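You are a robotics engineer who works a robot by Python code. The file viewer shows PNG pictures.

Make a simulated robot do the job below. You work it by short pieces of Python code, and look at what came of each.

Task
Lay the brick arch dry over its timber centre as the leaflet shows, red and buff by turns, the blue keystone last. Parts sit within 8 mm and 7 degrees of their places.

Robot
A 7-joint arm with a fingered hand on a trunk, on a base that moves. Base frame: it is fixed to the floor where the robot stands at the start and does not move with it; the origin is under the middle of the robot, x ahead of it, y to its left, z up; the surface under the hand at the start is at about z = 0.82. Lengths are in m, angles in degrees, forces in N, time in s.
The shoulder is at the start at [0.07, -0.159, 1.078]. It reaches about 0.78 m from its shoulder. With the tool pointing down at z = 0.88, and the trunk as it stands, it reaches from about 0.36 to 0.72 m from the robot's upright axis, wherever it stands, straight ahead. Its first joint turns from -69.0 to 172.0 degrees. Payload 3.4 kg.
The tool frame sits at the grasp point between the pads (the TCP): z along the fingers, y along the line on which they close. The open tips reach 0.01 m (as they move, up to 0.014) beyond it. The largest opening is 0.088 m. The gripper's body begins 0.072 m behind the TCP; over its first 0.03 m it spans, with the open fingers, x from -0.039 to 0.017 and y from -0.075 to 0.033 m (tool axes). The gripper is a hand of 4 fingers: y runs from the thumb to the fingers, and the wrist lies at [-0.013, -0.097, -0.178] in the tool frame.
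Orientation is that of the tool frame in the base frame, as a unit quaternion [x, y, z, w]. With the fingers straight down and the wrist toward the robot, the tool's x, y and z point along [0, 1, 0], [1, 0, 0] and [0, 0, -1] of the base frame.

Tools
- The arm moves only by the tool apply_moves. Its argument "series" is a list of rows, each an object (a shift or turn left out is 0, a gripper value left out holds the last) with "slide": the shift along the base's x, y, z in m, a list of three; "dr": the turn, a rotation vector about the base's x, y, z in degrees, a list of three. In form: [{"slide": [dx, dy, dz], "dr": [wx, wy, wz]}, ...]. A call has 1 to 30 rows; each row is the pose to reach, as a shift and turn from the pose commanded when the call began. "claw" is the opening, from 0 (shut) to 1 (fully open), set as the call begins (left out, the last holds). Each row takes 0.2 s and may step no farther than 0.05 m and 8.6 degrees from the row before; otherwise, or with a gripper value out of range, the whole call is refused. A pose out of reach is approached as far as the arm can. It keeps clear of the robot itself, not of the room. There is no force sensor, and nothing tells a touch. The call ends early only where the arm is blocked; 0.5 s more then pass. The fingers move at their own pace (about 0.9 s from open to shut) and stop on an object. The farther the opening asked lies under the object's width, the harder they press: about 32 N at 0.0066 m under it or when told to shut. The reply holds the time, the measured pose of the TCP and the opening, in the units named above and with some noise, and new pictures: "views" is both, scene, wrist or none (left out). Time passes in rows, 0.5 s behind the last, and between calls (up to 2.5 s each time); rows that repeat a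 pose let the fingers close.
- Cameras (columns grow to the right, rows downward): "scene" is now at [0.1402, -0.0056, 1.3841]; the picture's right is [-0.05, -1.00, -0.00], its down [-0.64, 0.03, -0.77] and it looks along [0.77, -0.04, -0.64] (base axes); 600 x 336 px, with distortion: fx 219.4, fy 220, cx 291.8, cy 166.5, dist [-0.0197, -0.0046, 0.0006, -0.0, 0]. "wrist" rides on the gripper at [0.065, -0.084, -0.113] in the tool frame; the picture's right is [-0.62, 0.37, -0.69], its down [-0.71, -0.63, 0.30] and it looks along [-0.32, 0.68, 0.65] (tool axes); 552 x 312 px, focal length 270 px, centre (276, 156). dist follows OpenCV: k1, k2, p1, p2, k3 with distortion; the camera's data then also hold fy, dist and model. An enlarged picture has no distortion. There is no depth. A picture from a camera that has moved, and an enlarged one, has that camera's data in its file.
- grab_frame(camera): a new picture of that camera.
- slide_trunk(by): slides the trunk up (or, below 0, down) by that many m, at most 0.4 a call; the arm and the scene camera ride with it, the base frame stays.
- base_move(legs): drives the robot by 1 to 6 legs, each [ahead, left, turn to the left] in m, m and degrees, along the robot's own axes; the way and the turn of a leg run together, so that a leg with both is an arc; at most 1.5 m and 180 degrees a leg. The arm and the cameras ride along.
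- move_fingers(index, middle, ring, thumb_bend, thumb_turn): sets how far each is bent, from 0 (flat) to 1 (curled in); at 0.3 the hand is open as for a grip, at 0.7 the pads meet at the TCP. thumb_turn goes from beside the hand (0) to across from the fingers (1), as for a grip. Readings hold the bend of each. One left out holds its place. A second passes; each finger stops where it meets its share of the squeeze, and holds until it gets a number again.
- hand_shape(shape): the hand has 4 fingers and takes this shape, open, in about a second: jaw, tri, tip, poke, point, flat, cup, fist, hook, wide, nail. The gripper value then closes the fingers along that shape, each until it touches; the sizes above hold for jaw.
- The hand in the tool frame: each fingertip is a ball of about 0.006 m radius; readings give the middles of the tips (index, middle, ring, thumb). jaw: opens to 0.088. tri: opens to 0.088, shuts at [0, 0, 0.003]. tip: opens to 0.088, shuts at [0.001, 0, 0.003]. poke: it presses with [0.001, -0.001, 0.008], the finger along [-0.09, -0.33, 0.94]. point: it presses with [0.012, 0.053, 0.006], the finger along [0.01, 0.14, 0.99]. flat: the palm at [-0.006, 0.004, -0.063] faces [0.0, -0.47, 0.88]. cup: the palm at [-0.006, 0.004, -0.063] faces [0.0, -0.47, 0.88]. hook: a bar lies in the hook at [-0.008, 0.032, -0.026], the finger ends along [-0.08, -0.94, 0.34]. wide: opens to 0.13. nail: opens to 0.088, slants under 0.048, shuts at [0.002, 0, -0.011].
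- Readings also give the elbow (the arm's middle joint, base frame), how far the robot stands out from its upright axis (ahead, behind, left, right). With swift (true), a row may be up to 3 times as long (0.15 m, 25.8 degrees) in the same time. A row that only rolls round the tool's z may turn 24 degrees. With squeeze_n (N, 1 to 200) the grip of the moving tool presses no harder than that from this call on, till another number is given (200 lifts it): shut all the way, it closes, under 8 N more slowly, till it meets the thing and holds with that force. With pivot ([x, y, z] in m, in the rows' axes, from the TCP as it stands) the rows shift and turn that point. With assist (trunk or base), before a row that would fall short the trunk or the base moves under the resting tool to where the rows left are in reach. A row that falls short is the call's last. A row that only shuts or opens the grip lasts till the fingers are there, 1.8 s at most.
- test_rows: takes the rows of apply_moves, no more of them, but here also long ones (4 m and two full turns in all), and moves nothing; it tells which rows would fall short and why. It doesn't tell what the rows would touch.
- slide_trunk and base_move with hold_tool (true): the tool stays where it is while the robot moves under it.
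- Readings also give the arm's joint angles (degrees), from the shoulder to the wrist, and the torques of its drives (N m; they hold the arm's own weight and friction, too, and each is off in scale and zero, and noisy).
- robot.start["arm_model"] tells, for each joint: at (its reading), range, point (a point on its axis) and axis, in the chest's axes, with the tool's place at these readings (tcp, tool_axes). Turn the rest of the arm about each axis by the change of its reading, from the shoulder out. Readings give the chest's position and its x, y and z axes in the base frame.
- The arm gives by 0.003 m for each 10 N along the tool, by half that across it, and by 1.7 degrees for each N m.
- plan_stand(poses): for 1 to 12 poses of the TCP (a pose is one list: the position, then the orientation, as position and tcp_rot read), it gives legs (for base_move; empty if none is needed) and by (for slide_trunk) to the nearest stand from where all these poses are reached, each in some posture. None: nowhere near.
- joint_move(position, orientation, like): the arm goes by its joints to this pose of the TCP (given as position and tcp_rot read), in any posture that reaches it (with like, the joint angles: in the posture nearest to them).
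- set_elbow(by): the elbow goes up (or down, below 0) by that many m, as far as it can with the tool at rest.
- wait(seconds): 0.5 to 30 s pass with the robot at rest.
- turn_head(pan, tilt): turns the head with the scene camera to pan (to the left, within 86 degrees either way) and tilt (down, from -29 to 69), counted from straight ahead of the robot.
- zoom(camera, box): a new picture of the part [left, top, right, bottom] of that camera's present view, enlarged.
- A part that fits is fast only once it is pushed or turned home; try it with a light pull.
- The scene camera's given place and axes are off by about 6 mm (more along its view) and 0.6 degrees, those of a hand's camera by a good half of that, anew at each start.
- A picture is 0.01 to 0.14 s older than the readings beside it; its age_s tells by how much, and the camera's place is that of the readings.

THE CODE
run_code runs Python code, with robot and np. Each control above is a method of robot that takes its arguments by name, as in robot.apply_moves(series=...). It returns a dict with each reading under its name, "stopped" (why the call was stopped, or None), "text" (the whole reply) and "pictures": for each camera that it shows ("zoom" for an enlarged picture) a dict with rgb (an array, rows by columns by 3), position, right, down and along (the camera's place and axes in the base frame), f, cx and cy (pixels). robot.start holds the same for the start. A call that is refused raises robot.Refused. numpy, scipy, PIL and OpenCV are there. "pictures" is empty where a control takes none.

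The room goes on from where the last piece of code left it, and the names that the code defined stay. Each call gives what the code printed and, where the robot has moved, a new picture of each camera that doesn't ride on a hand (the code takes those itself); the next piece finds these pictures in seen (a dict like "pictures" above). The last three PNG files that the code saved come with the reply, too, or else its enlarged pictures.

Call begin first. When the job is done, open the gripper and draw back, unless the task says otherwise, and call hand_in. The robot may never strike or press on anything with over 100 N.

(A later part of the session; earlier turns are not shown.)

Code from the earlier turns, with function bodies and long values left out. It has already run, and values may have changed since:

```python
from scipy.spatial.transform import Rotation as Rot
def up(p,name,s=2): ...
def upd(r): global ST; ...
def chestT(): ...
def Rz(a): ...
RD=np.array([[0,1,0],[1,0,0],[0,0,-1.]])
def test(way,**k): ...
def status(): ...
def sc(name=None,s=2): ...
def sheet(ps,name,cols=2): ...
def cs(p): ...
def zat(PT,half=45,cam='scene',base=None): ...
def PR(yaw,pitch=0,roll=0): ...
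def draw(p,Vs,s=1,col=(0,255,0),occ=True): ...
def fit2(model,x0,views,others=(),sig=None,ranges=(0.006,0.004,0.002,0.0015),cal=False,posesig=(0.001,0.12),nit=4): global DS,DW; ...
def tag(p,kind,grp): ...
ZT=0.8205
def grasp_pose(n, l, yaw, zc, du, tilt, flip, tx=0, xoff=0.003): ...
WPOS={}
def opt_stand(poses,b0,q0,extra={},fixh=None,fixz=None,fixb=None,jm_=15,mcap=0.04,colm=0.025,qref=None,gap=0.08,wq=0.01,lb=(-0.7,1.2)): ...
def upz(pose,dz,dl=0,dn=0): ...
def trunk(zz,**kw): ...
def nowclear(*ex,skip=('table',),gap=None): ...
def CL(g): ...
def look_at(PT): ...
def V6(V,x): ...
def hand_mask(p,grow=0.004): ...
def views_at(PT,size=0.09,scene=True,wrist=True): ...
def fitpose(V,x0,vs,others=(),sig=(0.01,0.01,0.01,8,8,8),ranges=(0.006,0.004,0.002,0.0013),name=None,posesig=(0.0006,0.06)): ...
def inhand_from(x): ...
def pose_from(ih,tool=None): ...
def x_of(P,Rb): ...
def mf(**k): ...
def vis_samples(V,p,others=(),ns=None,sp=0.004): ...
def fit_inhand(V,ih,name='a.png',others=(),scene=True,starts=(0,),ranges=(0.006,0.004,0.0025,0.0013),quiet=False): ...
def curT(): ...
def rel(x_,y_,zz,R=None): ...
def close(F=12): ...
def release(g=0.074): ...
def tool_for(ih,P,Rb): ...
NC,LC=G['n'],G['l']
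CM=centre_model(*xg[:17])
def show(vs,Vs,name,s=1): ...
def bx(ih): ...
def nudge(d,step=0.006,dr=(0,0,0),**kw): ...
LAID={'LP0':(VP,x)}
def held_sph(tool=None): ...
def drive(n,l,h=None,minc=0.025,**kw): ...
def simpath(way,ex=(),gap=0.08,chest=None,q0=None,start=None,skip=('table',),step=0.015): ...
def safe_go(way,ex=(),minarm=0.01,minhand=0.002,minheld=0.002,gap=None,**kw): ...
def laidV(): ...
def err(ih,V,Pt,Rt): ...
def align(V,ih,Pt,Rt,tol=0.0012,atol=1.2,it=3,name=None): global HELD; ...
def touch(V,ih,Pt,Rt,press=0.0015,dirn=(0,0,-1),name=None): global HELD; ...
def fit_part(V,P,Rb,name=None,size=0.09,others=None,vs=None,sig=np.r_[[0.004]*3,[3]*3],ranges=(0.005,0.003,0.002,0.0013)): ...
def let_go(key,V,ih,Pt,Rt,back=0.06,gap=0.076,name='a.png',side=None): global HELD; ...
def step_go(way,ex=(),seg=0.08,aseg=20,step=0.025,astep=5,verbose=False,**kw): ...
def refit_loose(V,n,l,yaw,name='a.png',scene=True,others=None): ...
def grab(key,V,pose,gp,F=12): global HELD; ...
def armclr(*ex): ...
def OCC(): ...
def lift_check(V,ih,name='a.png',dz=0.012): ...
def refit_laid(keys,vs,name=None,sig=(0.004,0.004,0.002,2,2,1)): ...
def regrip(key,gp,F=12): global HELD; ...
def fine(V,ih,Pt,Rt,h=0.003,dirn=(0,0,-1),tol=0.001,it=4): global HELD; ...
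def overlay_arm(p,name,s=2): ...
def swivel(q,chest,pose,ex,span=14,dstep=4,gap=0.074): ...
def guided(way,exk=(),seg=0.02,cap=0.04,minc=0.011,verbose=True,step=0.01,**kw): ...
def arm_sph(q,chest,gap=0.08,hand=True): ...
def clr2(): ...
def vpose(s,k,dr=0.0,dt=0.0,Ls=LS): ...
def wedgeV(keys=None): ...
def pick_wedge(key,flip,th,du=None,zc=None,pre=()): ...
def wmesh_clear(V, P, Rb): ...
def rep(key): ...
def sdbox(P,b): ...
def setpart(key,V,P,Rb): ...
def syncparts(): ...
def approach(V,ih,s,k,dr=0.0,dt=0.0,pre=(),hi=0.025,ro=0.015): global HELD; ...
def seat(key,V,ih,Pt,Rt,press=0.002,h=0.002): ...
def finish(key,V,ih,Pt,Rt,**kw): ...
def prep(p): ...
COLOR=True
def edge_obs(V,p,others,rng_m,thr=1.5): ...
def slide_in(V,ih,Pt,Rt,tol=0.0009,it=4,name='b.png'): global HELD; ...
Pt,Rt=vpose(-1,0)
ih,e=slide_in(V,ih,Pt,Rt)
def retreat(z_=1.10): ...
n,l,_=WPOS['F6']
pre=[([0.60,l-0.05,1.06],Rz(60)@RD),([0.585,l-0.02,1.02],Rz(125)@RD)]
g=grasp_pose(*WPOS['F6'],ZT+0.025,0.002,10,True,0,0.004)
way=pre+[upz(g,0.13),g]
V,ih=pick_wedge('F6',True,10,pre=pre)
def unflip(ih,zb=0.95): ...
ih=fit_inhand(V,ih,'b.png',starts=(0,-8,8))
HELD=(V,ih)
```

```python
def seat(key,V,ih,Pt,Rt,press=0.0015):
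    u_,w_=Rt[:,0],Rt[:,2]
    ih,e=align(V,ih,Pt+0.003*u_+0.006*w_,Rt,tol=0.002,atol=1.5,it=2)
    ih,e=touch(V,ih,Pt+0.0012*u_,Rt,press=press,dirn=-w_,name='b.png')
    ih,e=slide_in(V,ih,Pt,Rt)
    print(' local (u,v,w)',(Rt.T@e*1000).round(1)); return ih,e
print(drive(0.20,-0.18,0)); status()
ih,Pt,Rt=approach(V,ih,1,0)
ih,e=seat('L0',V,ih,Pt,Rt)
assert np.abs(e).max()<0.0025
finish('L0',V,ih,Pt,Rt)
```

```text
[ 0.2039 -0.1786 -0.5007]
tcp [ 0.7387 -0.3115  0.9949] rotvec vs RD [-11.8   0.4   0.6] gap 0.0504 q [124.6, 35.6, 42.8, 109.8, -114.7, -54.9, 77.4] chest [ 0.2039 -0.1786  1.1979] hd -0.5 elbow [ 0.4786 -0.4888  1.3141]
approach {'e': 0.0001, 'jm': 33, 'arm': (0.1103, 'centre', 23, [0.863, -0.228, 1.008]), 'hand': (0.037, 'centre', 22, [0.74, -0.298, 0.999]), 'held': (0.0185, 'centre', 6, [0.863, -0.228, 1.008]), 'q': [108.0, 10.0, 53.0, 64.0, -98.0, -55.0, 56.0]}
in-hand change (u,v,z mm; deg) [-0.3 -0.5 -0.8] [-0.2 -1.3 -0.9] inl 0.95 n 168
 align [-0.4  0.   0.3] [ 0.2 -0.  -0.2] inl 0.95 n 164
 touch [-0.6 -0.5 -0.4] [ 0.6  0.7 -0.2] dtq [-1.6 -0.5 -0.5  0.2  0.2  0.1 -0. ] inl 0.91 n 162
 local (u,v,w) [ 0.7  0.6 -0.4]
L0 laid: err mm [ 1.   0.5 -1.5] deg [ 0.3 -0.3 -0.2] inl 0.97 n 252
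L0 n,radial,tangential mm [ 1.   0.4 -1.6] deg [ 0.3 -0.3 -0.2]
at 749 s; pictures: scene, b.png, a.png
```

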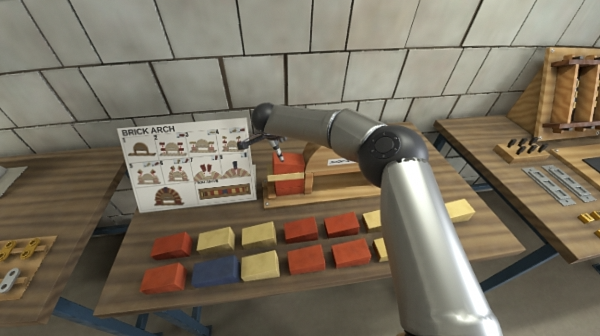

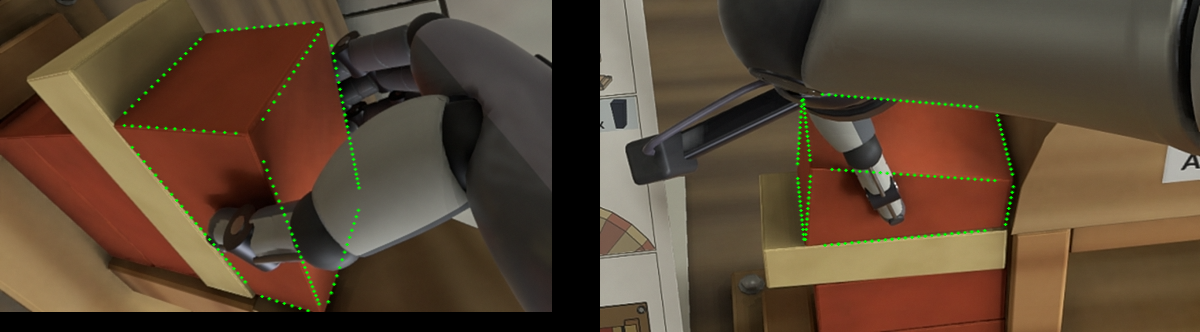

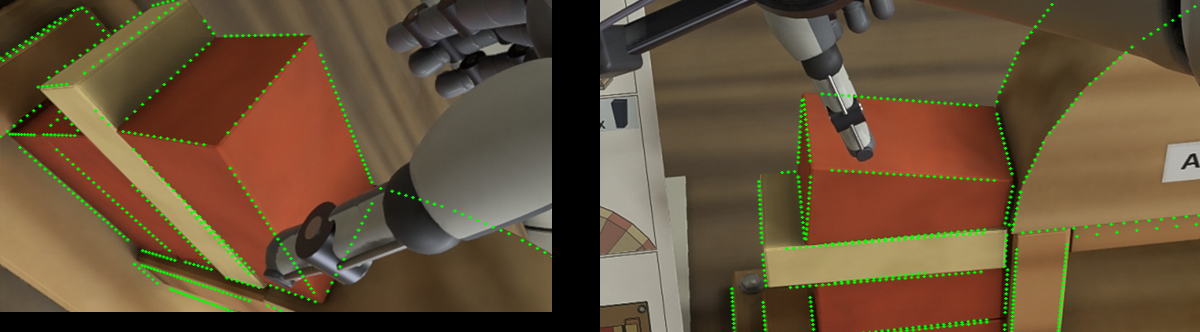

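```python
def fetch(key,flip,th,**kw):
    n,l,_=WPOS[key]
    if flip:
        drive(n-0.448,l+0.02,0); pre=[([n+0.012,l-0.05,1.06],Rz(60)@RD),([n,l-0.02,1.02],Rz(125)@RD)]
    else:
        drive(0.15,l+0.10,0); pre=[]
    trunk(1.2,hold_tool=True)
    V,ih=pick_wedge(key,flip,th,pre=pre,**kw)
    if flip: unflip(ih)
    else: safe_go([tool_for(ih,[n,l,0.90],PR(0))+(0.02,),tool_for(ih,[0.68,l,0.97],PR(0,max(0,th-10)))],step=0.03,minheld=0.003)
    ih=fit_inhand(V,ih,None,starts=(0,-8,8),others=OCC()); globals()['HELD']=(V,ih); return V,ih
def lay(V,ih,s,k,dr=0.0,dt=0.0,stand=None,**kw):
    Pt,Rt=vpose(s,k); key=('L' if s>0 else 'R')+str(k)
    if chestT()[0][0]>0.2: drive(0.19,chestT()[0][1],0)
    drive(*(stand or (0.19,Pt[1]+0.09)),0)
    ih,Pt,Rt=approach(V,ih,s,k,dr,dt,**kw)
    ih,e=seat(key,V,ih,Pt,Rt); globals().update(ih=ih,Pt=Pt,Rt=Rt)
    assert np.abs(Rt.T@e).max()<0.003
    finish(key,V,ih,Pt,Rt); status()
retreat(); V,ih=fetch('B7',False,12); lay(V,ih,-1,1)
```

```text
hover (0.1731, 'RI', 23, [0.679, -0.826, 0.908]) (0.1009, 'board', 12, [0.679, -0.826, 0.908]) [106.6, 46.0, 46.5, 107.3, -132.6, -34.0, 92.2]
refit d [-0.0016  0.0001 -0.0003  0.2087] inl 0.95 n 167
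at grip (0.1725, 'RI', 23, [0.677, -0.821, 0.888]) (0.073, 'board', 12, [0.677, -0.813, 0.849]) [0.002  0.0005 0.0014]
closed 0.0515 [[0.0045, 0.03, 0.0026], [-0.0104, 0.0292, 0.0032], [-0.0224, 0.0306, -0.0001], [-0.0003, -0.0343, 0.0031]]
in-hand change (u,v,z mm; deg) [-0.8  0.7 -1.5] [-0.  -1.   0.5] inl 0.82 n 90
lifted [ 0.6767 -0.815   0.8312  0.8098  1.0763 -0.2122] 0.0505
in-hand change (u,v,z mm; deg) [ 0.3 -0.  -0.7] [ 0.   0.8 -0.1] inl 1.00 n 122
approach {'e': 0.0001, 'jm': 34, 'arm': (0.0952, 'centre', 24, [0.864, -0.674, 1.059]), 'hand': (0.0439, 'R0', 20, [0.864, -0.674, 1.059]), 'held': (0.0184, 'centre', 6, [0.864, -0.674, 1.059]), 'q': [113.0, 23.0, 56.0, 66.0, -87.0, -48.0, 47.0]}
in-hand change (u,v,z mm; deg) [-0.9 -0.2  1.4] [-0.7  2.4  0. ] inl 0.95 n 152
 align [-0.7  0.   1.1] [ 0.2  0.1 -0.1] inl 0.95 n 134
 touch [ 1.7 -1.   0.3] [0.5 0.  0.2] dtq [-1.7 -0.7 -1.3  0.2 -0.  -0.   0. ] inl 0.91 n 131
 slide [ 0.  -1.   0.7] [0.8 0.3 0.3] inl 0.92 n 133
 slide [ 0.3 -0.1 -0.4] [ 0.4  0.4 -0.4] inl 0.94 n 134
 local (u,v,w) [ 0.3 -0.1 -0.4]
R1 laid: err mm [-1.  -0.4  0.3] deg [ 0.2 -0.5 -0.5] inl 0.79 n 169
R1 n,radial,tangential mm [-1.   0.5  0.2] deg [ 0.2 -0.5 -0.5]
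tcp [ 0.8619 -0.6626  1.0894] rotvec vs RD [-1.9 -1.1 -0. ] gap 0.0765 q [116.1, 20.2, 56.0, 65.3, -85.8, -51.9, 46.4] chest [ 0.1907 -0.5816  1.1962] hd -0.0 elbow [ 0.5083 -0.816   1.2998]
at 778 s; pictures: scene, c.png, b.png, a.png
```

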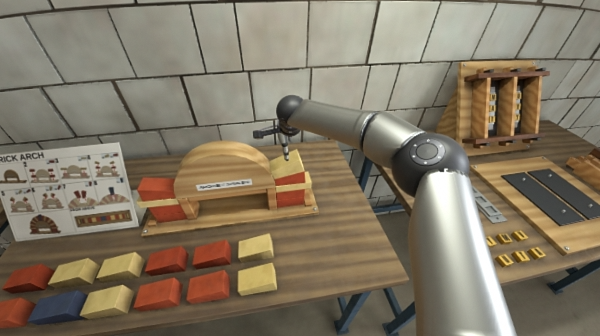

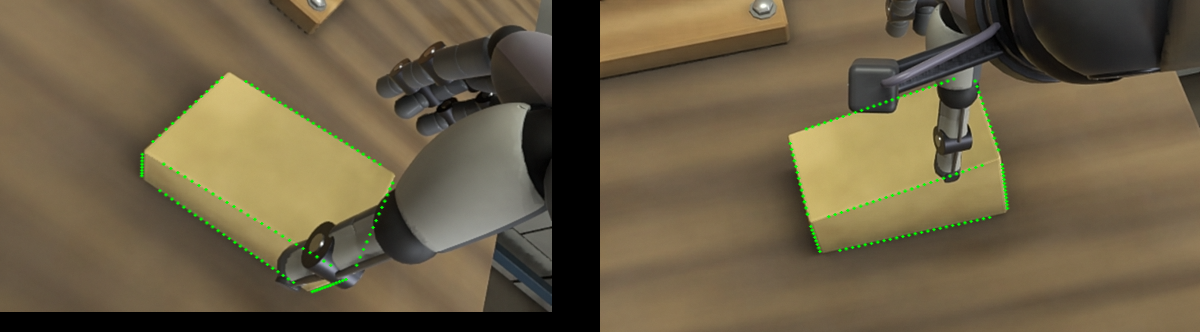

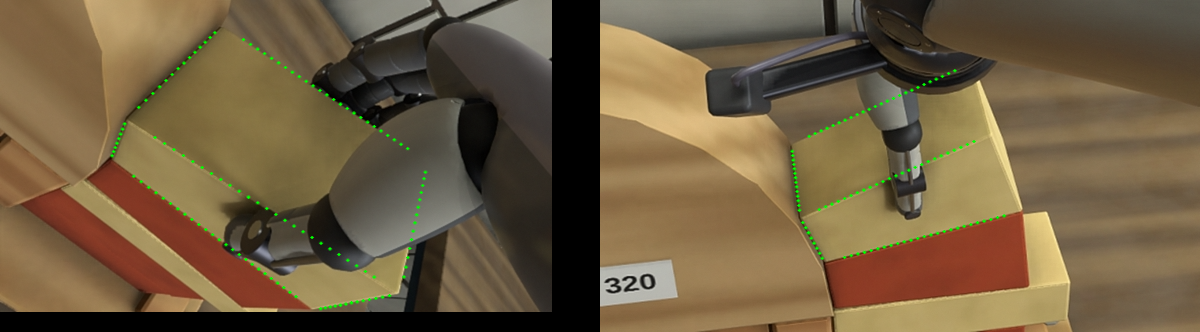

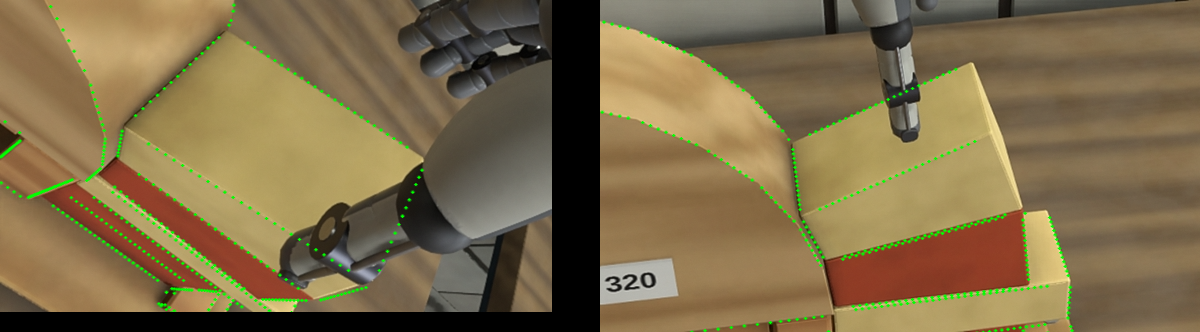

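```python
retreat(); V,ih=fetch('F5',True,12); lay(V,ih,1,1)
```

```text
hover (0.1095, 'centre', 20, [0.588, -0.561, 0.906]) (0.0315, 'B5', 24, [0.588, -0.561, 0.906]) [86.3, 24.1, 73.0, 71.5, -53.4, -91.3, -142.0]
refit d [ 0.0006 -0.0006 -0.0007  0.3024] inl 0.96 n 170
at grip (0.0585, 'B5', 23, [0.589, -0.549, 0.848]) (0.0147, 'B5', 25, [0.589, -0.551, 0.861]) [ 0.0018 -0.0005 -0.0015]
closed 0.0505 [[0.0056, 0.0315, 0.0029], [-0.0092, 0.0308, 0.0023], [-0.0228, 0.0313, 0.0003], [0.0, -0.0334, 0.0033]]
in-hand change (u,v,z mm; deg) [ 0.1  3.3 -1.7] [ 0.2 -3.  -2.5] inl 0.92 n 146
lifted [ 0.5905 -0.5436  0.8313 -2.2206  3.0152  0.0892] 0.0498
turned {'e': 0.0002, 'jm': 21, 'arm': (0.0819, 'B5', 23, [0.59, -0.55, 0.872]), 'hand': (0.0231, 'B5', 25, [0.59, -0.55, 0.872]), 'held': (0.0273, 'F4', 11, [0.59, -0.55, 0.872]), 'q': [115.0, 39.0, 54.0, 110.0, -121.0, -64.0, 74.0]}
in-hand change (u,v,z mm; deg) [-0.7 -0.5 -0.5] [-1.1 -0.7  1.6] inl 0.92 n 139
approach {'e': 0.0001, 'jm': 35, 'arm': (0.1129, 'centre', 23, [0.864, -0.244, 1.056]), 'hand': (0.0436, 'L0', 12, [0.864, -0.244, 1.056]), 'held': (0.0184, 'centre', 6, [0.864, -0.244, 1.056]), 'q': [106.0, 21.0, 68.0, 64.0, -98.0, -57.0, 46.0]}
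in-hand change (u,v,z mm; deg) [-0.   0.1 -0.4] [ 0.5 -0.5  0. ] inl 0.99 n 186
 align [-0.5  0.8 -0.7] [ 0.4 -0.  -0.2] inl 0.98 n 176
 touch [-0.2  1.6  0.1] [ 0.3 -0.1 -0.2] dtq [-0.4 -1.5 -0.2 -0.6  0.1 -0.  -0. ] inl 0.96 n 179
 slide [ 0.4  1.5 -0.5] [ 0.4 -0.1 -0. ] inl 0.82 n 172
 slide [-0.3 -0.4  0.1] [ 0.3 -0.2 -0.3] inl 0.95 n 176
 local (u,v,w) [-0.3 -0.4  0.1]
L1 laid: err mm [ 1.  -0.1 -1.5] deg [ 0.2 -0.2 -0.2] inl 1.00 n 253
L1 n,radial,tangential mm [ 1.  -0.5 -1.4] deg [ 0.2 -0.2 -0.2]
tcp [ 0.8649 -0.2495  1.0872] rotvec vs RD [-4.1  0.1  0.5] gap 0.0772 q [109.2, 21.7, 68.1, 63.3, -95.5, -59.5, 43.9] chest [ 0.192  -0.1676  1.1985] hd -0.2 elbow [ 0.5178 -0.4043  1.2793]
at 818 s; pictures: scene, c.png, b.png, a.png
```

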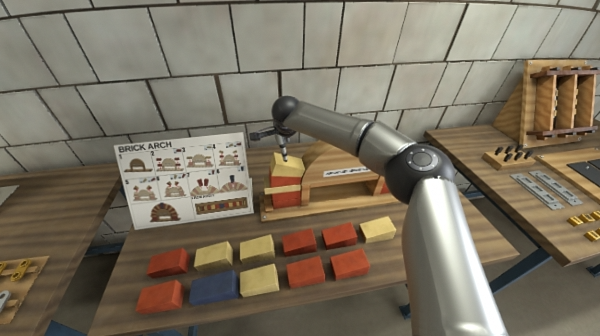

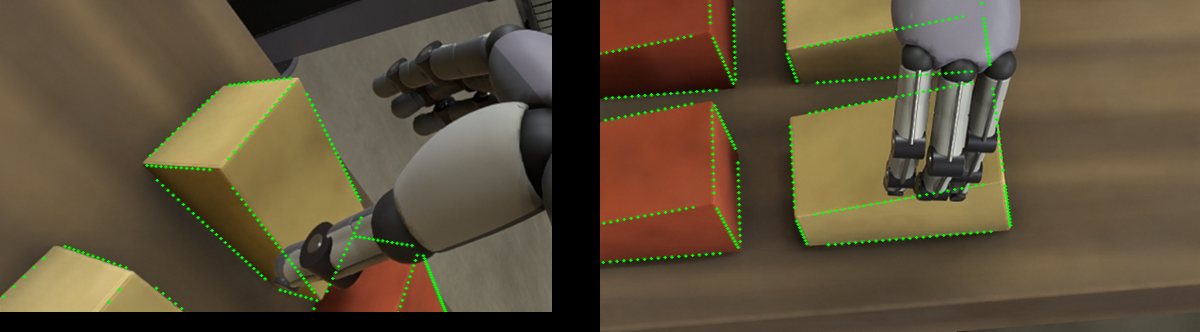

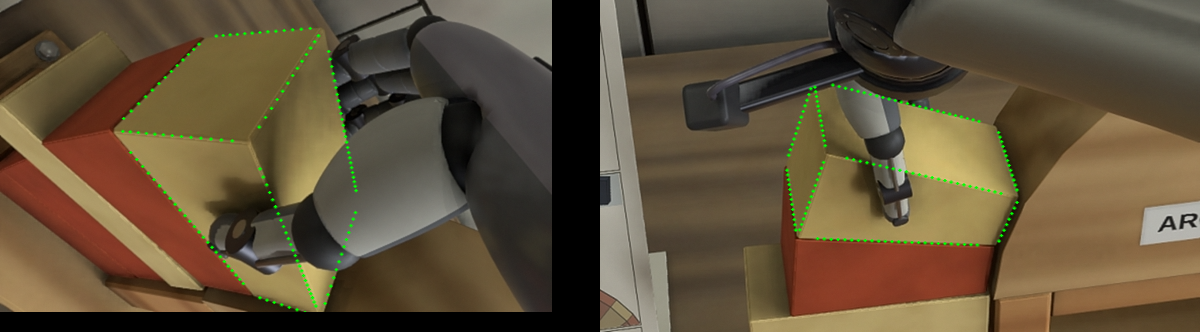

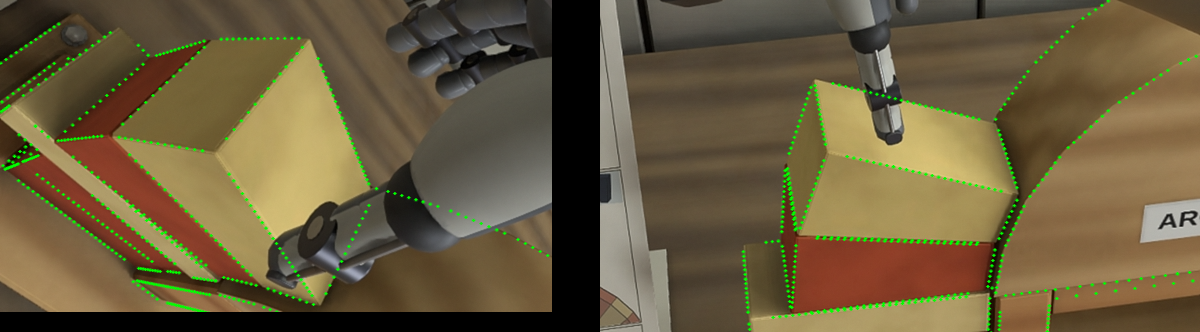

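```python
retreat(); V,ih=fetch('B4',False,15); lay(V,ih,-1,2,dr=-0.0004,dt=-0.0004)
```

```text
hover (0.1104, 'F4', 23, [0.683, -0.421, 0.907]) (0.0322, 'F4', 24, [0.683, -0.421, 0.907]) [96.7, 53.0, 57.8, 106.5, -132.3, -35.1, 84.4]
refit d [-0.0008 -0.0002 -0.0002 -0.0566] inl 0.95 n 166
at grip (0.0528, 'F4', 23, [0.682, -0.406, 0.849]) (0.0144, 'F4', 25, [0.682, -0.406, 0.849]) [0.0021 0.0013 0.0019]
closed 0.0512 [[0.0053, 0.029, 0.0028], [-0.0102, 0.0298, 0.0026], [-0.0228, 0.0306, 0.0], [0.0001, -0.0341, 0.0029]]
in-hand change (u,v,z mm; deg) [-1.7  0.6 -1.7] [ 0.3 -0.2 -0.4] inl 0.86 n 100
lifted [ 0.6818 -0.4085  0.8315 -0.5573  0.1924  0.2959] 0.0514
in-hand change (u,v,z mm; deg) [-0.2  0.1 -0.5] [-0.6  1.6 -0.2] inl 1.00 n 131
approach {'e': 0.0001, 'jm': 32, 'arm': (0.0981, 'centre', 24, [0.864, -0.648, 1.101]), 'hand': (0.0442, 'R1', 20, [0.864, -0.648, 1.101]), 'held': (0.0178, 'centre', 6, [0.864, -0.648, 1.101]), 'q': [112.0, 18.0, 65.0, 61.0, -96.0, -63.0, 43.0]}
in-hand change (u,v,z mm; deg) [-0.8 -0.4  1.1] [-0.4  2.2 -0.2] inl 0.94 n 180
 align [-0.7 -0.1  0.3] [0.8 0.1 0.1] inl 0.92 n 170
 touch [-0.5 -1.3  0.4] [-0.3 -0.1 -0.1] dtq [-1.9 -1.1 -0.4 -0.2  0.1 -0.2 -0.1] inl 0.92 n 155
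 slide [ 0.8 -0.6 -0.3] [-0.3 -0.1  0. ] inl 0.99 n 151
 local (u,v,w) [ 0.8 -0.6 -0.3]
R2 laid: err mm [-1.8  0.  -0.2] deg [-0.4  0.5 -0.2] inl 0.92 n 212
R2 n,radial,tangential mm [-1.8 -0.6 -0.5] deg [-0.4  0.5 -0.2]
tcp [ 0.8628 -0.6327  1.1293] rotvec vs RD [-12.4  -0.3   0.8] gap 0.0763 q [114.6, 14.0, 65.5, 57.4, -93.5, -66.4, 40.2] chest [ 0.1905 -0.5657  1.1947] hd -0.1 elbow [ 0.5176 -0.7642  1.2982]
at 846 s; pictures: scene, c.png, b.png, a.png
```

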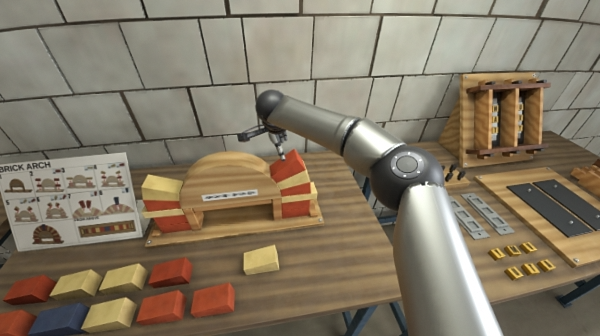

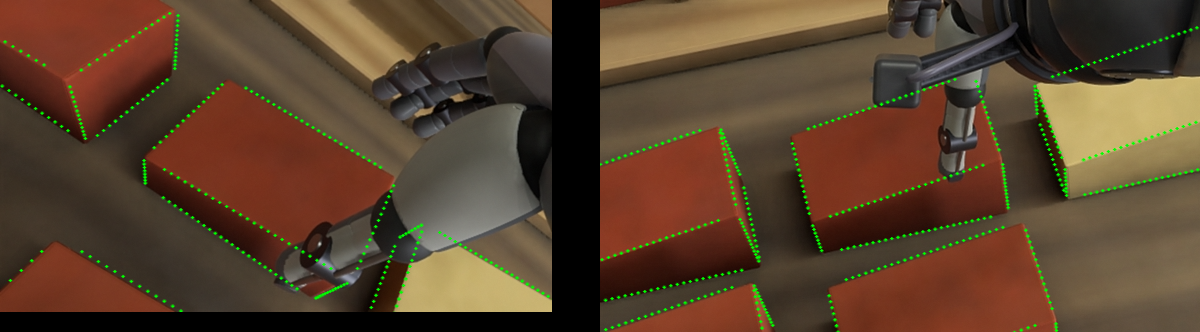

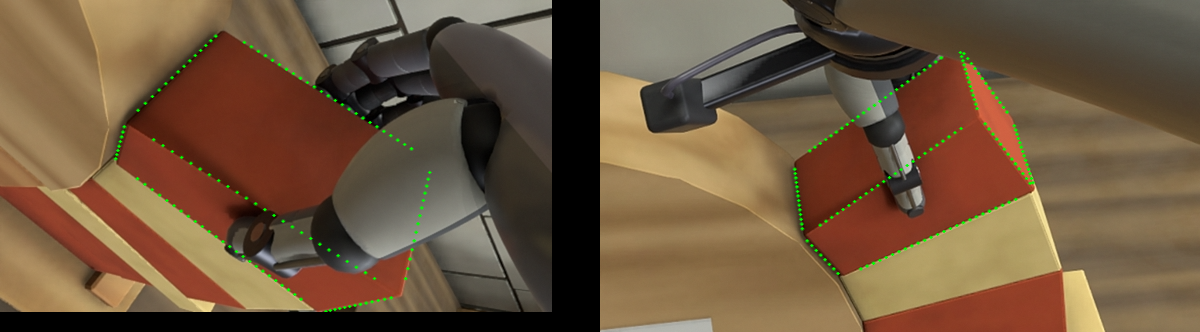

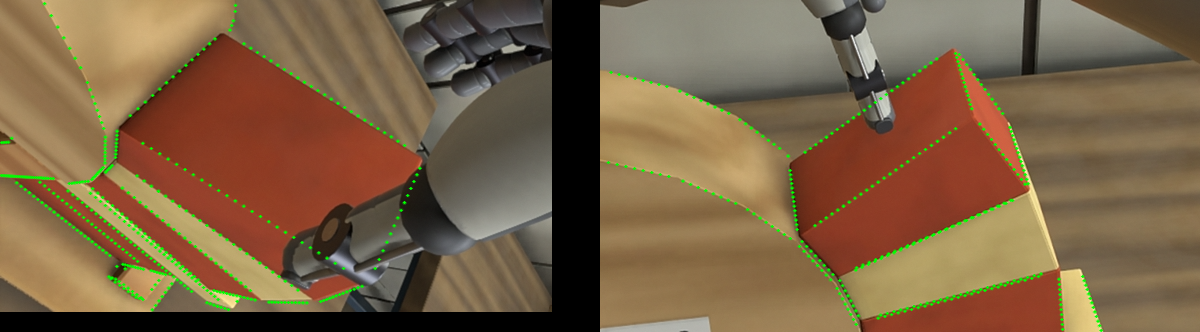

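```python
retreat(); V,ih=fetch('F4',True,15,du=0.001); lay(V,ih,1,2,dr=-0.0004,dt=-0.0012)
```

```text
hover (0.1054, 'B5', 24, [0.588, -0.428, 0.905]) (0.0654, 'B5', 24, [0.588, -0.428, 0.905]) [84.4, 25.6, 77.4, 70.7, -54.9, -93.2, -143.7]
refit d [ 0.0007  0.0003 -0.0007  0.0933] inl 0.98 n 201
at grip (0.0473, 'B5', 24, [0.589, -0.412, 0.847]) (0.0601, 'F3', 20, [0.589, -0.412, 0.847]) [-0.0012 -0.     -0.0019]
closed 0.0497 [[0.0052, 0.0275, 0.0031], [-0.0104, 0.0289, 0.0043], [-0.0223, 0.0291, -0.0002], [-0.0004, -0.035, 0.003]]
in-hand change (u,v,z mm; deg) [ 0.9  1.5 -2.4] [ 0.5 -1.  -1.9] inl 0.91 n 129
lifted [ 0.5895 -0.4082  0.8291 -1.7789  0.9746  0.4232] 0.0498
turned {'e': 0.0002, 'jm': 20, 'arm': (0.0701, 'B5', 24, [0.588, -0.413, 0.871]), 'hand': (0.0593, 'F3', 20, [0.588, -0.413, 0.871]), 'held': (0.0278, 'F3', 11, [0.588, -0.413, 0.871]), 'q': [113.0, 40.0, 58.0, 109.0, -121.0, -67.0, 71.0]}
in-hand change (u,v,z mm; deg) [-0.7 -0.1 -0.9] [-0.2  0.4  0.9] inl 0.97 n 175
approach {'e': 0.0001, 'jm': 35, 'arm': (0.1092, 'centre', 23, [0.865, -0.273, 1.099]), 'hand': (0.0441, 'L1', 12, [0.865, -0.273, 1.099]), 'held': (0.0177, 'centre', 6, [0.865, -0.273, 1.099]), 'q': [106.0, 30.0, 76.0, 65.0, -91.0, -55.0, 40.0]}
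in-hand change (u,v,z mm; deg) [0.2 0.6 1.4] [-0.1  0.2 -0.2] inl 0.83 n 186
 align [ 0.4 -1.  -0.1] [ 0.5 -0.   1.1] inl 0.82 n 181
 touch [ 2.9  0.2 -0.6] [-0.  -0.3  0.5] dtq [-3.3 -0.4 -0.5  1.2  0.3 -0.5  0.1] inl 0.88 n 166
 slide [ 0.5  1.1 -0.4] [ 0.1 -0.2  0.5] inl 0.93 n 169
 slide [ 0.1  1.4 -0.4] [ 0.2 -0.3  0.4] inl 0.89 n 176
 slide [-0.1  1.4 -0. ] [ 0.3 -0.3  0.5] inl 0.85 n 176
 slide [-0.6 -1.4 -0.5] [0.1 0.1 0.5] inl 0.93 n 171
 local (u,v,w) [-0.6 -1.4 -0.5]
L2 laid: err mm [ 0.5 -0.5 -0.6] deg [ 0.1 -0.6  0.4] inl 0.95 n 255
L2 n,radial,tangential mm [ 0.5 -1.3 -1.4] deg [ 0.1 -0.6  0.4]
tcp [ 0.8678 -0.2836  1.1271] rotvec vs RD [ 8.7 -0.5  1.3] gap 0.0744 q [108.1, 29.0, 77.2, 61.1, -87.9, -58.0, 35.8] chest [ 0.189  -0.1786  1.1977] hd -0.1 elbow [ 0.5047 -0.4459  1.2739]
at 888 s; pictures: scene, c.png, b.png, a.png
```

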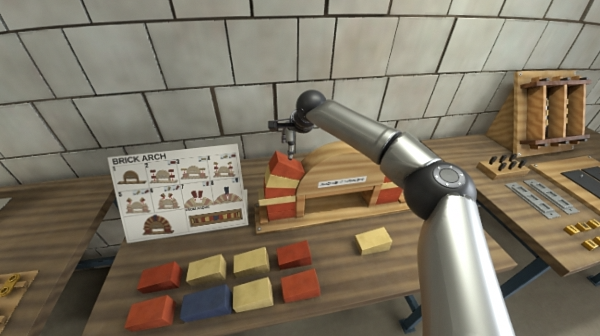

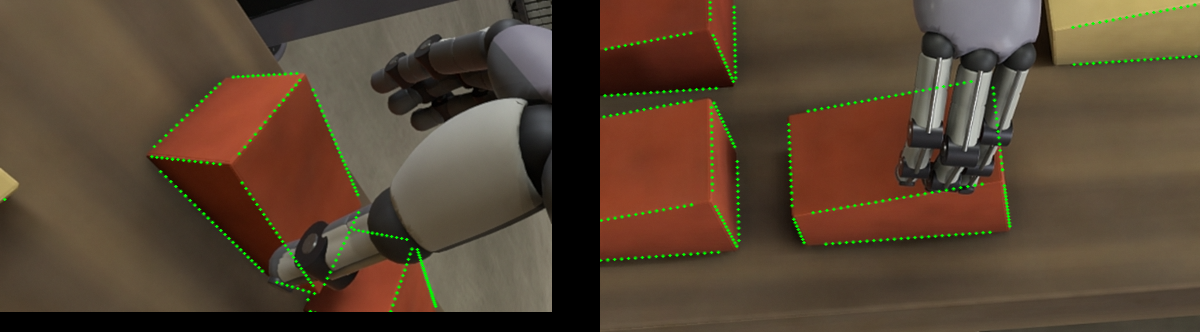

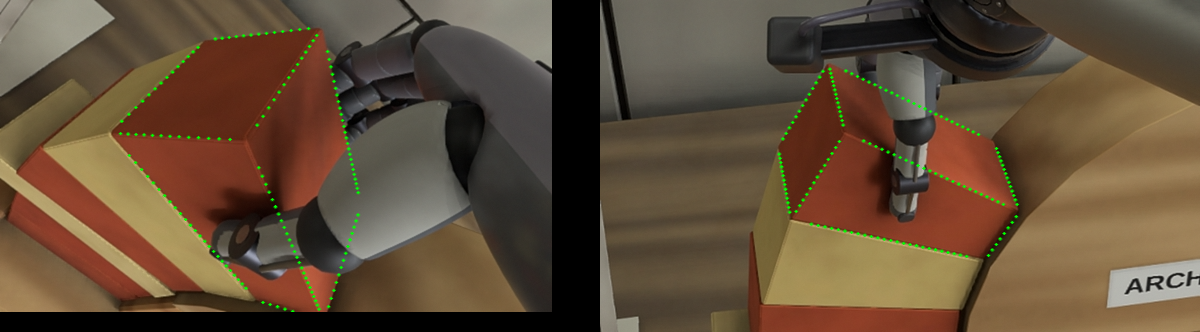

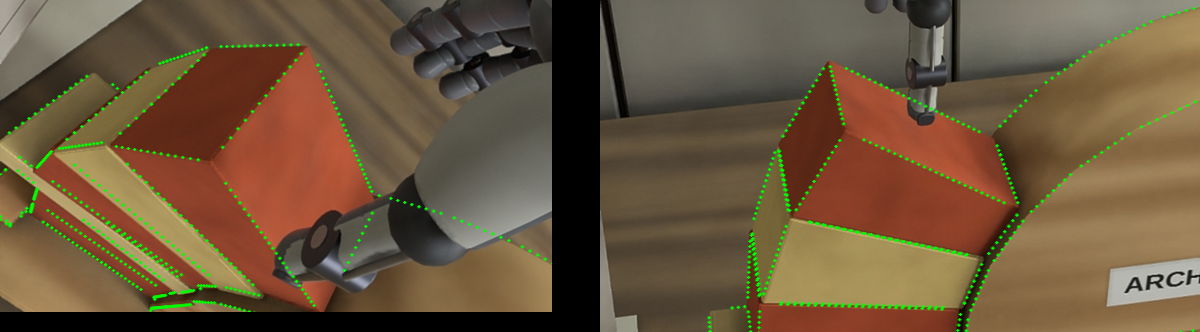

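```python
retreat(); V,ih=fetch('B5',False,20); lay(V,ih,-1,3,dr=-0.0008,dt=-0.0006)
```

```text
hover (0.1637, 'centre', 23, [0.683, -0.561, 0.906]) (0.0813, 'board', 20, [0.683, -0.561, 0.906]) [92.7, 56.3, 62.4, 105.9, -130.0, -31.3, 81.2]
refit d [-0.0007 -0.0006 -0.0003  0.0344] inl 0.94 n 172
at grip (0.1638, 'centre', 23, [0.683, -0.559, 0.897]) (0.0581, 'board', 21, [0.682, -0.541, 0.85]) [-0.0013  0.0014 -0.0001]
closed 0.051 [[0.0055, 0.0313, 0.0027], [-0.0092, 0.0313, 0.0044], [-0.0229, 0.0331, 0.0009], [0.0001, -0.0315, 0.0029]]
in-hand change (u,v,z mm; deg) [-1.3  0.  -2.2] [ 0.7  0.9 -1. ] inl 1.00 n 117
lifted [ 0.6853 -0.5426  0.8307 -0.9387 -0.876   0.6795] 0.0509
in-hand change (u,v,z mm; deg) [0.3 0.6 0.3] [-0.9  1.6  0.1] inl 0.98 n 121
approach {'e': 0.0001, 'jm': 33, 'arm': (0.1058, 'centre', 24, [0.861, -0.614, 1.134]), 'hand': (0.0411, 'R2', 20, [0.861, -0.614, 1.134]), 'held': (0.0173, 'centre', 6, [0.861, -0.614, 1.134]), 'q': [111.0, 12.0, 71.0, 55.0, -102.0, -72.0, 38.0]}
in-hand change (u,v,z mm; deg) [-0.5 -0.7  1. ] [-0.   1.7  1.4] inl 0.92 n 133
 align [ 1.5 -0.1 -1.7] [-0.   0.1 -0.7] inl 0.98 n 129
 touch [-1.1  0.6 -0.4] [ 1.   0.1 -1.1] dtq [-0.9  0.4  0.   0.5 -0.1  0.1  0.1] inl 0.85 n 120
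 slide [ 0.5 -1.6 -0.5] [ 1.   0.4 -0.9] inl 0.85 n 127
 slide [ 0.3 -1.  -0.2] [ 1.1  0.8 -0.4] inl 0.86 n 123
 slide [ 0.4 -0.1 -0.1] [ 0.9  0.9 -0.2] inl 0.87 n 124
 local (u,v,w) [ 0.4 -0.1 -0.1]
R3 laid: err mm [-0.2 -0.5  0.4] deg [-0.1 -0.2 -1.4] inl 0.96 n 168
R3 n,radial,tangential mm [-0.2 -0.3 -0.5] deg [-0.1 -0.2 -1.4]
tcp [ 0.8605 -0.5957  1.1596] rotvec vs RD [-20.3  -0.4   0. ] gap 0.0771 q [112.6, 7.2, 71.6, 49.9, -101.6, -75.6, 36.7] chest [ 0.1898 -0.5468  1.2009] hd -0.1 elbow [ 0.5197 -0.7134  1.3018]
at 919 s; pictures: scene, c.png, b.png, a.png
```

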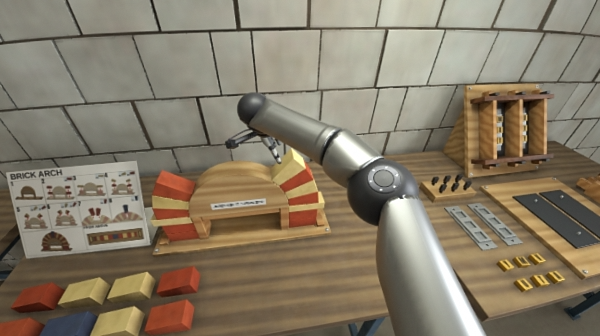

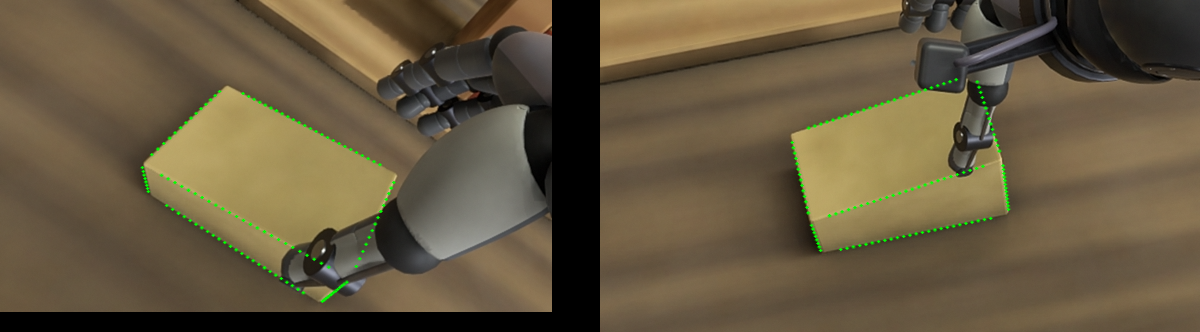

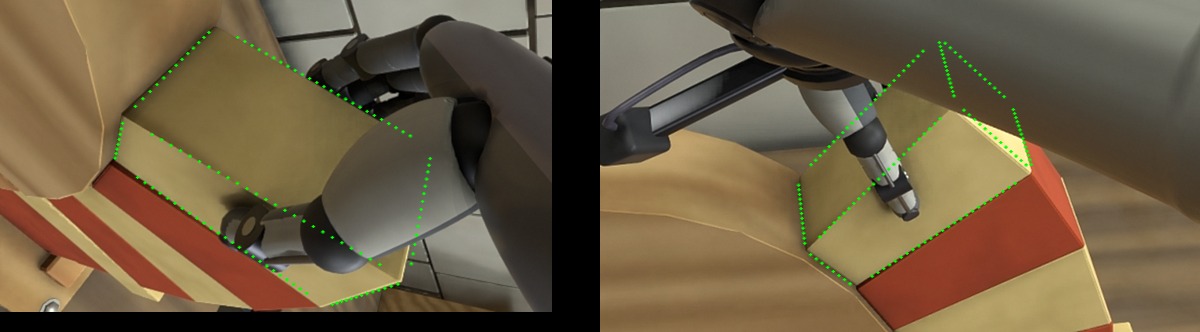

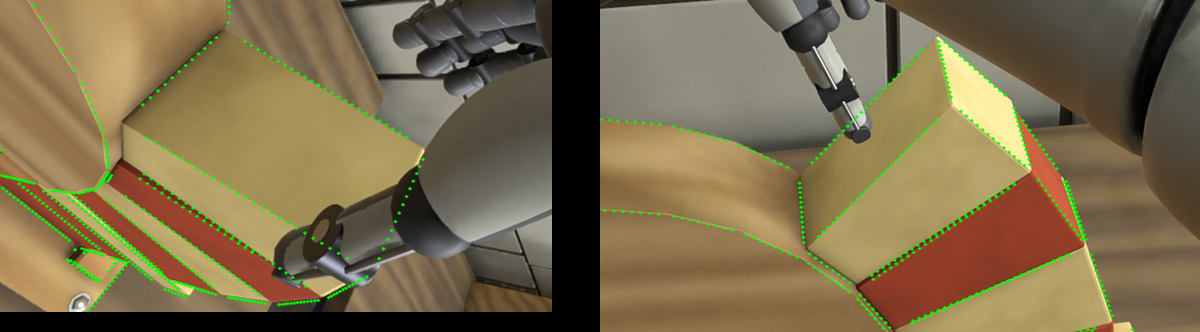

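```python
def retreat(z_=1.10):
    p,R=curT(); p1=p-R[:,2]*0.02+[0,0,0.025]
    safe_go([(p1,R),([0.74,p1[1],p1[2]+0.005],R),([0.68,p1[1]*0.5+0.5*(chestT()[0][1]-0.15),max(z_,min(p1[2],1.15))],RD)],step=0.035,minarm=0.015,minhand=0.008)
def unflip(ih,zb=0.95):
    n,l=bx(ih)[:2]; d=0.6*(n-0.588)
    way=[tool_for(ih,[n+0.005-d*0.2,l,0.90],PR(0))+(0.02,),tool_for(ih,[0.63+d,l-0.03,zb],PR(-60)),tool_for(ih,[0.665+d,l-0.07,zb+0.01],PR(-120)),tool_for(ih,[0.68+d,l-0.11,zb+0.02],PR(-180))]
    s=safe_go(way,step=0.03,astep=6,minarm=0.015,minhand=0.004,minheld=0.003); print('turned',s)
retreat(); V,ih=fetch('B1',True,20,du=0.001); lay(V,ih,1,3,dr=-0.0008,dt=-0.0013)
```

```text
hover (0.0471, 'LI', 24, [0.683, -0.028, 0.903]) (0.027, 'F1', 12, [0.683, -0.028, 0.903]) [78.2, 28.7, 84.3, 71.0, -57.9, -92.8, -146.5]
refit d [-0.0002 -0.0003 -0.0008 -0.0042] inl 0.98 n 192
at grip (0.0441, 'LI', 24, [0.684, -0.025, 0.893]) (0.0118, 'F1', 13, [0.683, -0.013, 0.859]) [ 0.0007  0.0011 -0.0005]
closed 0.0515 [[0.0049, 0.0327, 0.0026], [-0.01, 0.0335, 0.0035], [-0.0234, 0.0331, -0.0002], [-0.0007, -0.0318, 0.0025]]
in-hand change (u,v,z mm; deg) [-0.2  0.4 -1.6] [-1.  -0.1 -1.3] inl 0.97 n 124
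lifted [ 0.6814 -0.0028  0.8312 -1.191   0.1653 -0.9916] 0.0517
turned {'e': 0.0002, 'jm': 20, 'arm': (0.0526, 'LI', 24, [0.681, -0.008, 0.873]), 'hand': (0.0192, 'F1', 13, [0.681, -0.008, 0.873]), 'held': (0.0278, 'B0', 11, [0.681, -0.008, 0.873]), 'q': [93.0, 46.0, 81.0, 117.0, -131.0, -88.0, 67.0]}
in-hand change (u,v,z mm; deg) [-0.6 -0.5 -1.2] [0.5 0.2 0.4] inl 0.98 n 150
approach {'e': 0.0001, 'jm': 27, 'arm': (0.1162, 'centre', 23, [0.862, -0.307, 1.135]), 'hand': (0.0437, 'L2', 12, [0.862, -0.307, 1.135]), 'held': (0.0172, 'centre', 6, [0.862, -0.307, 1.135]), 'q': [95.0, 33.0, 102.0, 63.0, -99.0, -66.0, 35.0]}
in-hand change (u,v,z mm; deg) [0.3 0.3 0.6] [ 0.1  0.1 -0.2] inl 0.90 n 175
 align [-0.6  0.2  1.7] [-0.1  0.2 -0.2] inl 0.88 n 173
 touch [ 0.8 -0.2  0. ] [ 0.4  0.  -0.2] dtq [-1.9 -1.2 -1.3  0.1  0.2 -0.5 -0.1] inl 0.88 n 170
 slide [ 0.8 -1.1 -0.3] [ 0.3 -0.1 -0.3] inl 0.90 n 154
 slide [1.6 1.  0.2] [ 0.6  0.  -0.4] inl 0.76 n 170
 slide [ 0.   0.3 -0.2] [ 0.4  0.2 -0.5] inl 0.91 n 163
 local (u,v,w) [ 0.   0.3 -0.2]
L3 laid: err mm [-1.3 -0.5  0.8] deg [ 0.1  0.1 -0.5] inl 0.91 n 262
L3 n,radial,tangential mm [-1.3 -0.8 -0.2] deg [ 0.1  0.1 -0.5]
tcp [ 0.8596 -0.3226  1.1638] rotvec vs RD [16.2  0.   1.1] gap 0.0762 q [97.5, 33.7, 102.5, 61.2, -97.3, -67.9, 32.6] chest [ 0.1887 -0.2019  1.2041] hd 0.2 elbow [ 0.5024 -0.4898  1.2417]
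at 962 s; pictures: scene, c.png, b.png, a.png
```

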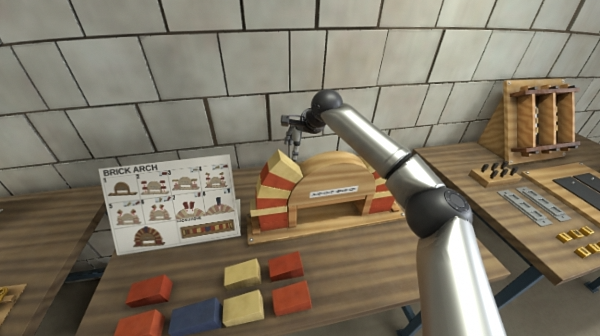

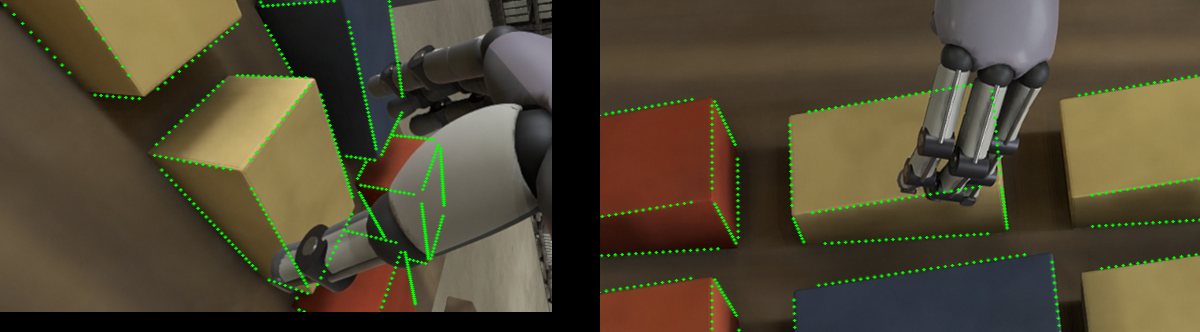

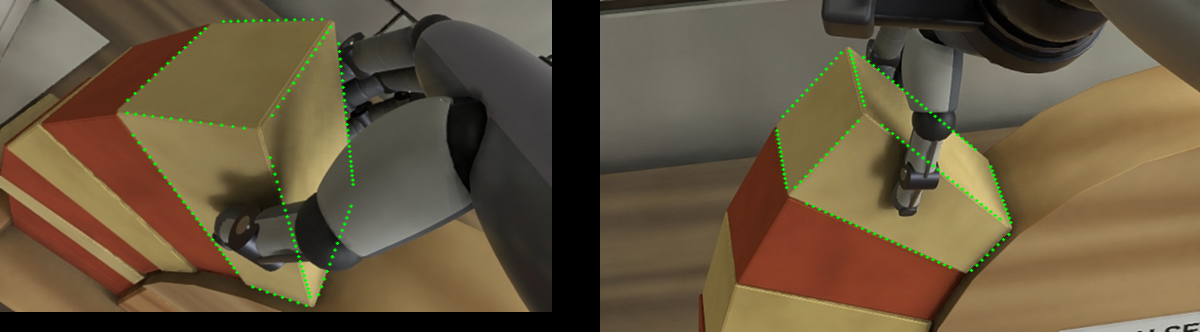

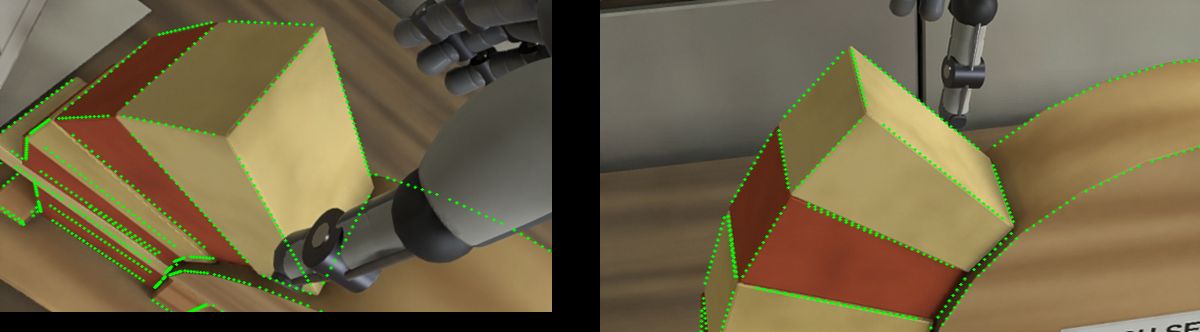

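```python
retreat(); upd(robot.set_elbow(by=0.06)); status()
print(drive(0.19,LC,0)); safe_go([rel(0.42,-0.42,1.12)]); status()
def survey(name='a.png',keys=None,extra=()):
    look_at([NC,LC,1.03]); b=cs(sc()); vs=[]
    for dl,zz,hw in((0.21,0.92,40),(-0.21,0.92,40),(0.17,1.08,45),(-0.17,1.08,45),(0,1.14,48)):
        p=zat([NC-0.03,LC+dl,zz],hw,base=b); p['kind']=1; m=hand_mask(p); p=tag(p,1,1); p['mask']=m; vs.append(p)
    return vs
def refit_all(vs,name='a.png',keys=None):
    global COLOR
    keys=list(LAID) if keys is None else keys
    refit_laid(keys,vs,None,sig=(0.003,0.003,0.003,1.5,1.5,1.5)); syncparts()
    sheet([draw(p_,laidV()+CM) for p_ in fit2.cams],name)
    for k in keys:
        if k[1].isdigit(): r_=rep(k); print(k,'n,rad,tan',r_[0].round(1),r_[1].round(1))
        else: print(k,(LAID[k][1]-[NC,LC,0,0,0,0]).round(4))
vsF=survey(); LAID_bak=dict(LAID); refit_all(vsF); up(vsF[2],'b.png'); up(vsF[3],'c.png')
```

```text
tcp [ 0.6791 -0.3389  1.1485] rotvec vs RD [-0.2 -0.   0.4] gap 0.0763 q [127.0, 58.1, 71.5, 117.3, -98.8, -73.5, 60.3] chest [ 0.188  -0.2012  1.2028] hd 0.2 elbow [ 0.3989 -0.5759  1.3023]
[ 0.1904 -0.4657  0.2985]
tcp [ 0.613  -0.8843  1.1158] rotvec vs RD [-0.  -0.   0.4] gap 0.0763 q [134.6, 101.3, 69.2, 107.0, -95.4, -77.7, 6.4] chest [ 0.1899 -0.4655  1.2029] hd 0.3 elbow [ 0.2497 -0.8988  1.177 ]
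inl 0.92 n 1123
LP0 [ 0.0012  0.2094  0.8379  0.0512  0.1221 -0.1945]
LP1 [ 0.0015  0.2099  0.8821  0.4715  0.0641 -0.4607]
RP0 [ 0.0002 -0.2103  0.8387  0.0487  0.6507 -0.3894]
RP1 [ 0.0002 -0.2108  0.8823 -0.5439  0.4391  0.2366]
LI [ 0.0015  0.2233  0.9247 -1.5295 -0.253   0.0405]
RI [-0.0008 -0.2221  0.9268  0.3367  0.4592  0.9951]
R0 n,rad,tan [-0.7 -0.8  0.2] [-0.2 -1.2 -0.5]
L0 n,rad,tan [ 0.9  1.4 -1.7] [ 0.4 -0.7 -0.5]
R1 n,rad,tan [-0.1 -0.3 -0.1] [ 0.2 -0.4 -0.3]
L1 n,rad,tan [ 1.3 -0.4 -2.2] [ 0.1 -1.4 -0.7]
R2 n,rad,tan [-1.4 -0.8 -0.1] [-0.4  0.4 -0.3]
L2 n,rad,tan [ 0.8 -1.2 -1.1] [ 0.1 -0.6  0.3]
R3 n,rad,tan [ 0.6 -0.5 -0.9] [-0.4 -0.5 -1.6]
L3 n,rad,tan [ 0.5 -1.2 -1.7] [ 0.2  0.  -0.4]
at 972 s; pictures: scene, a.png, b.png, c.png
```

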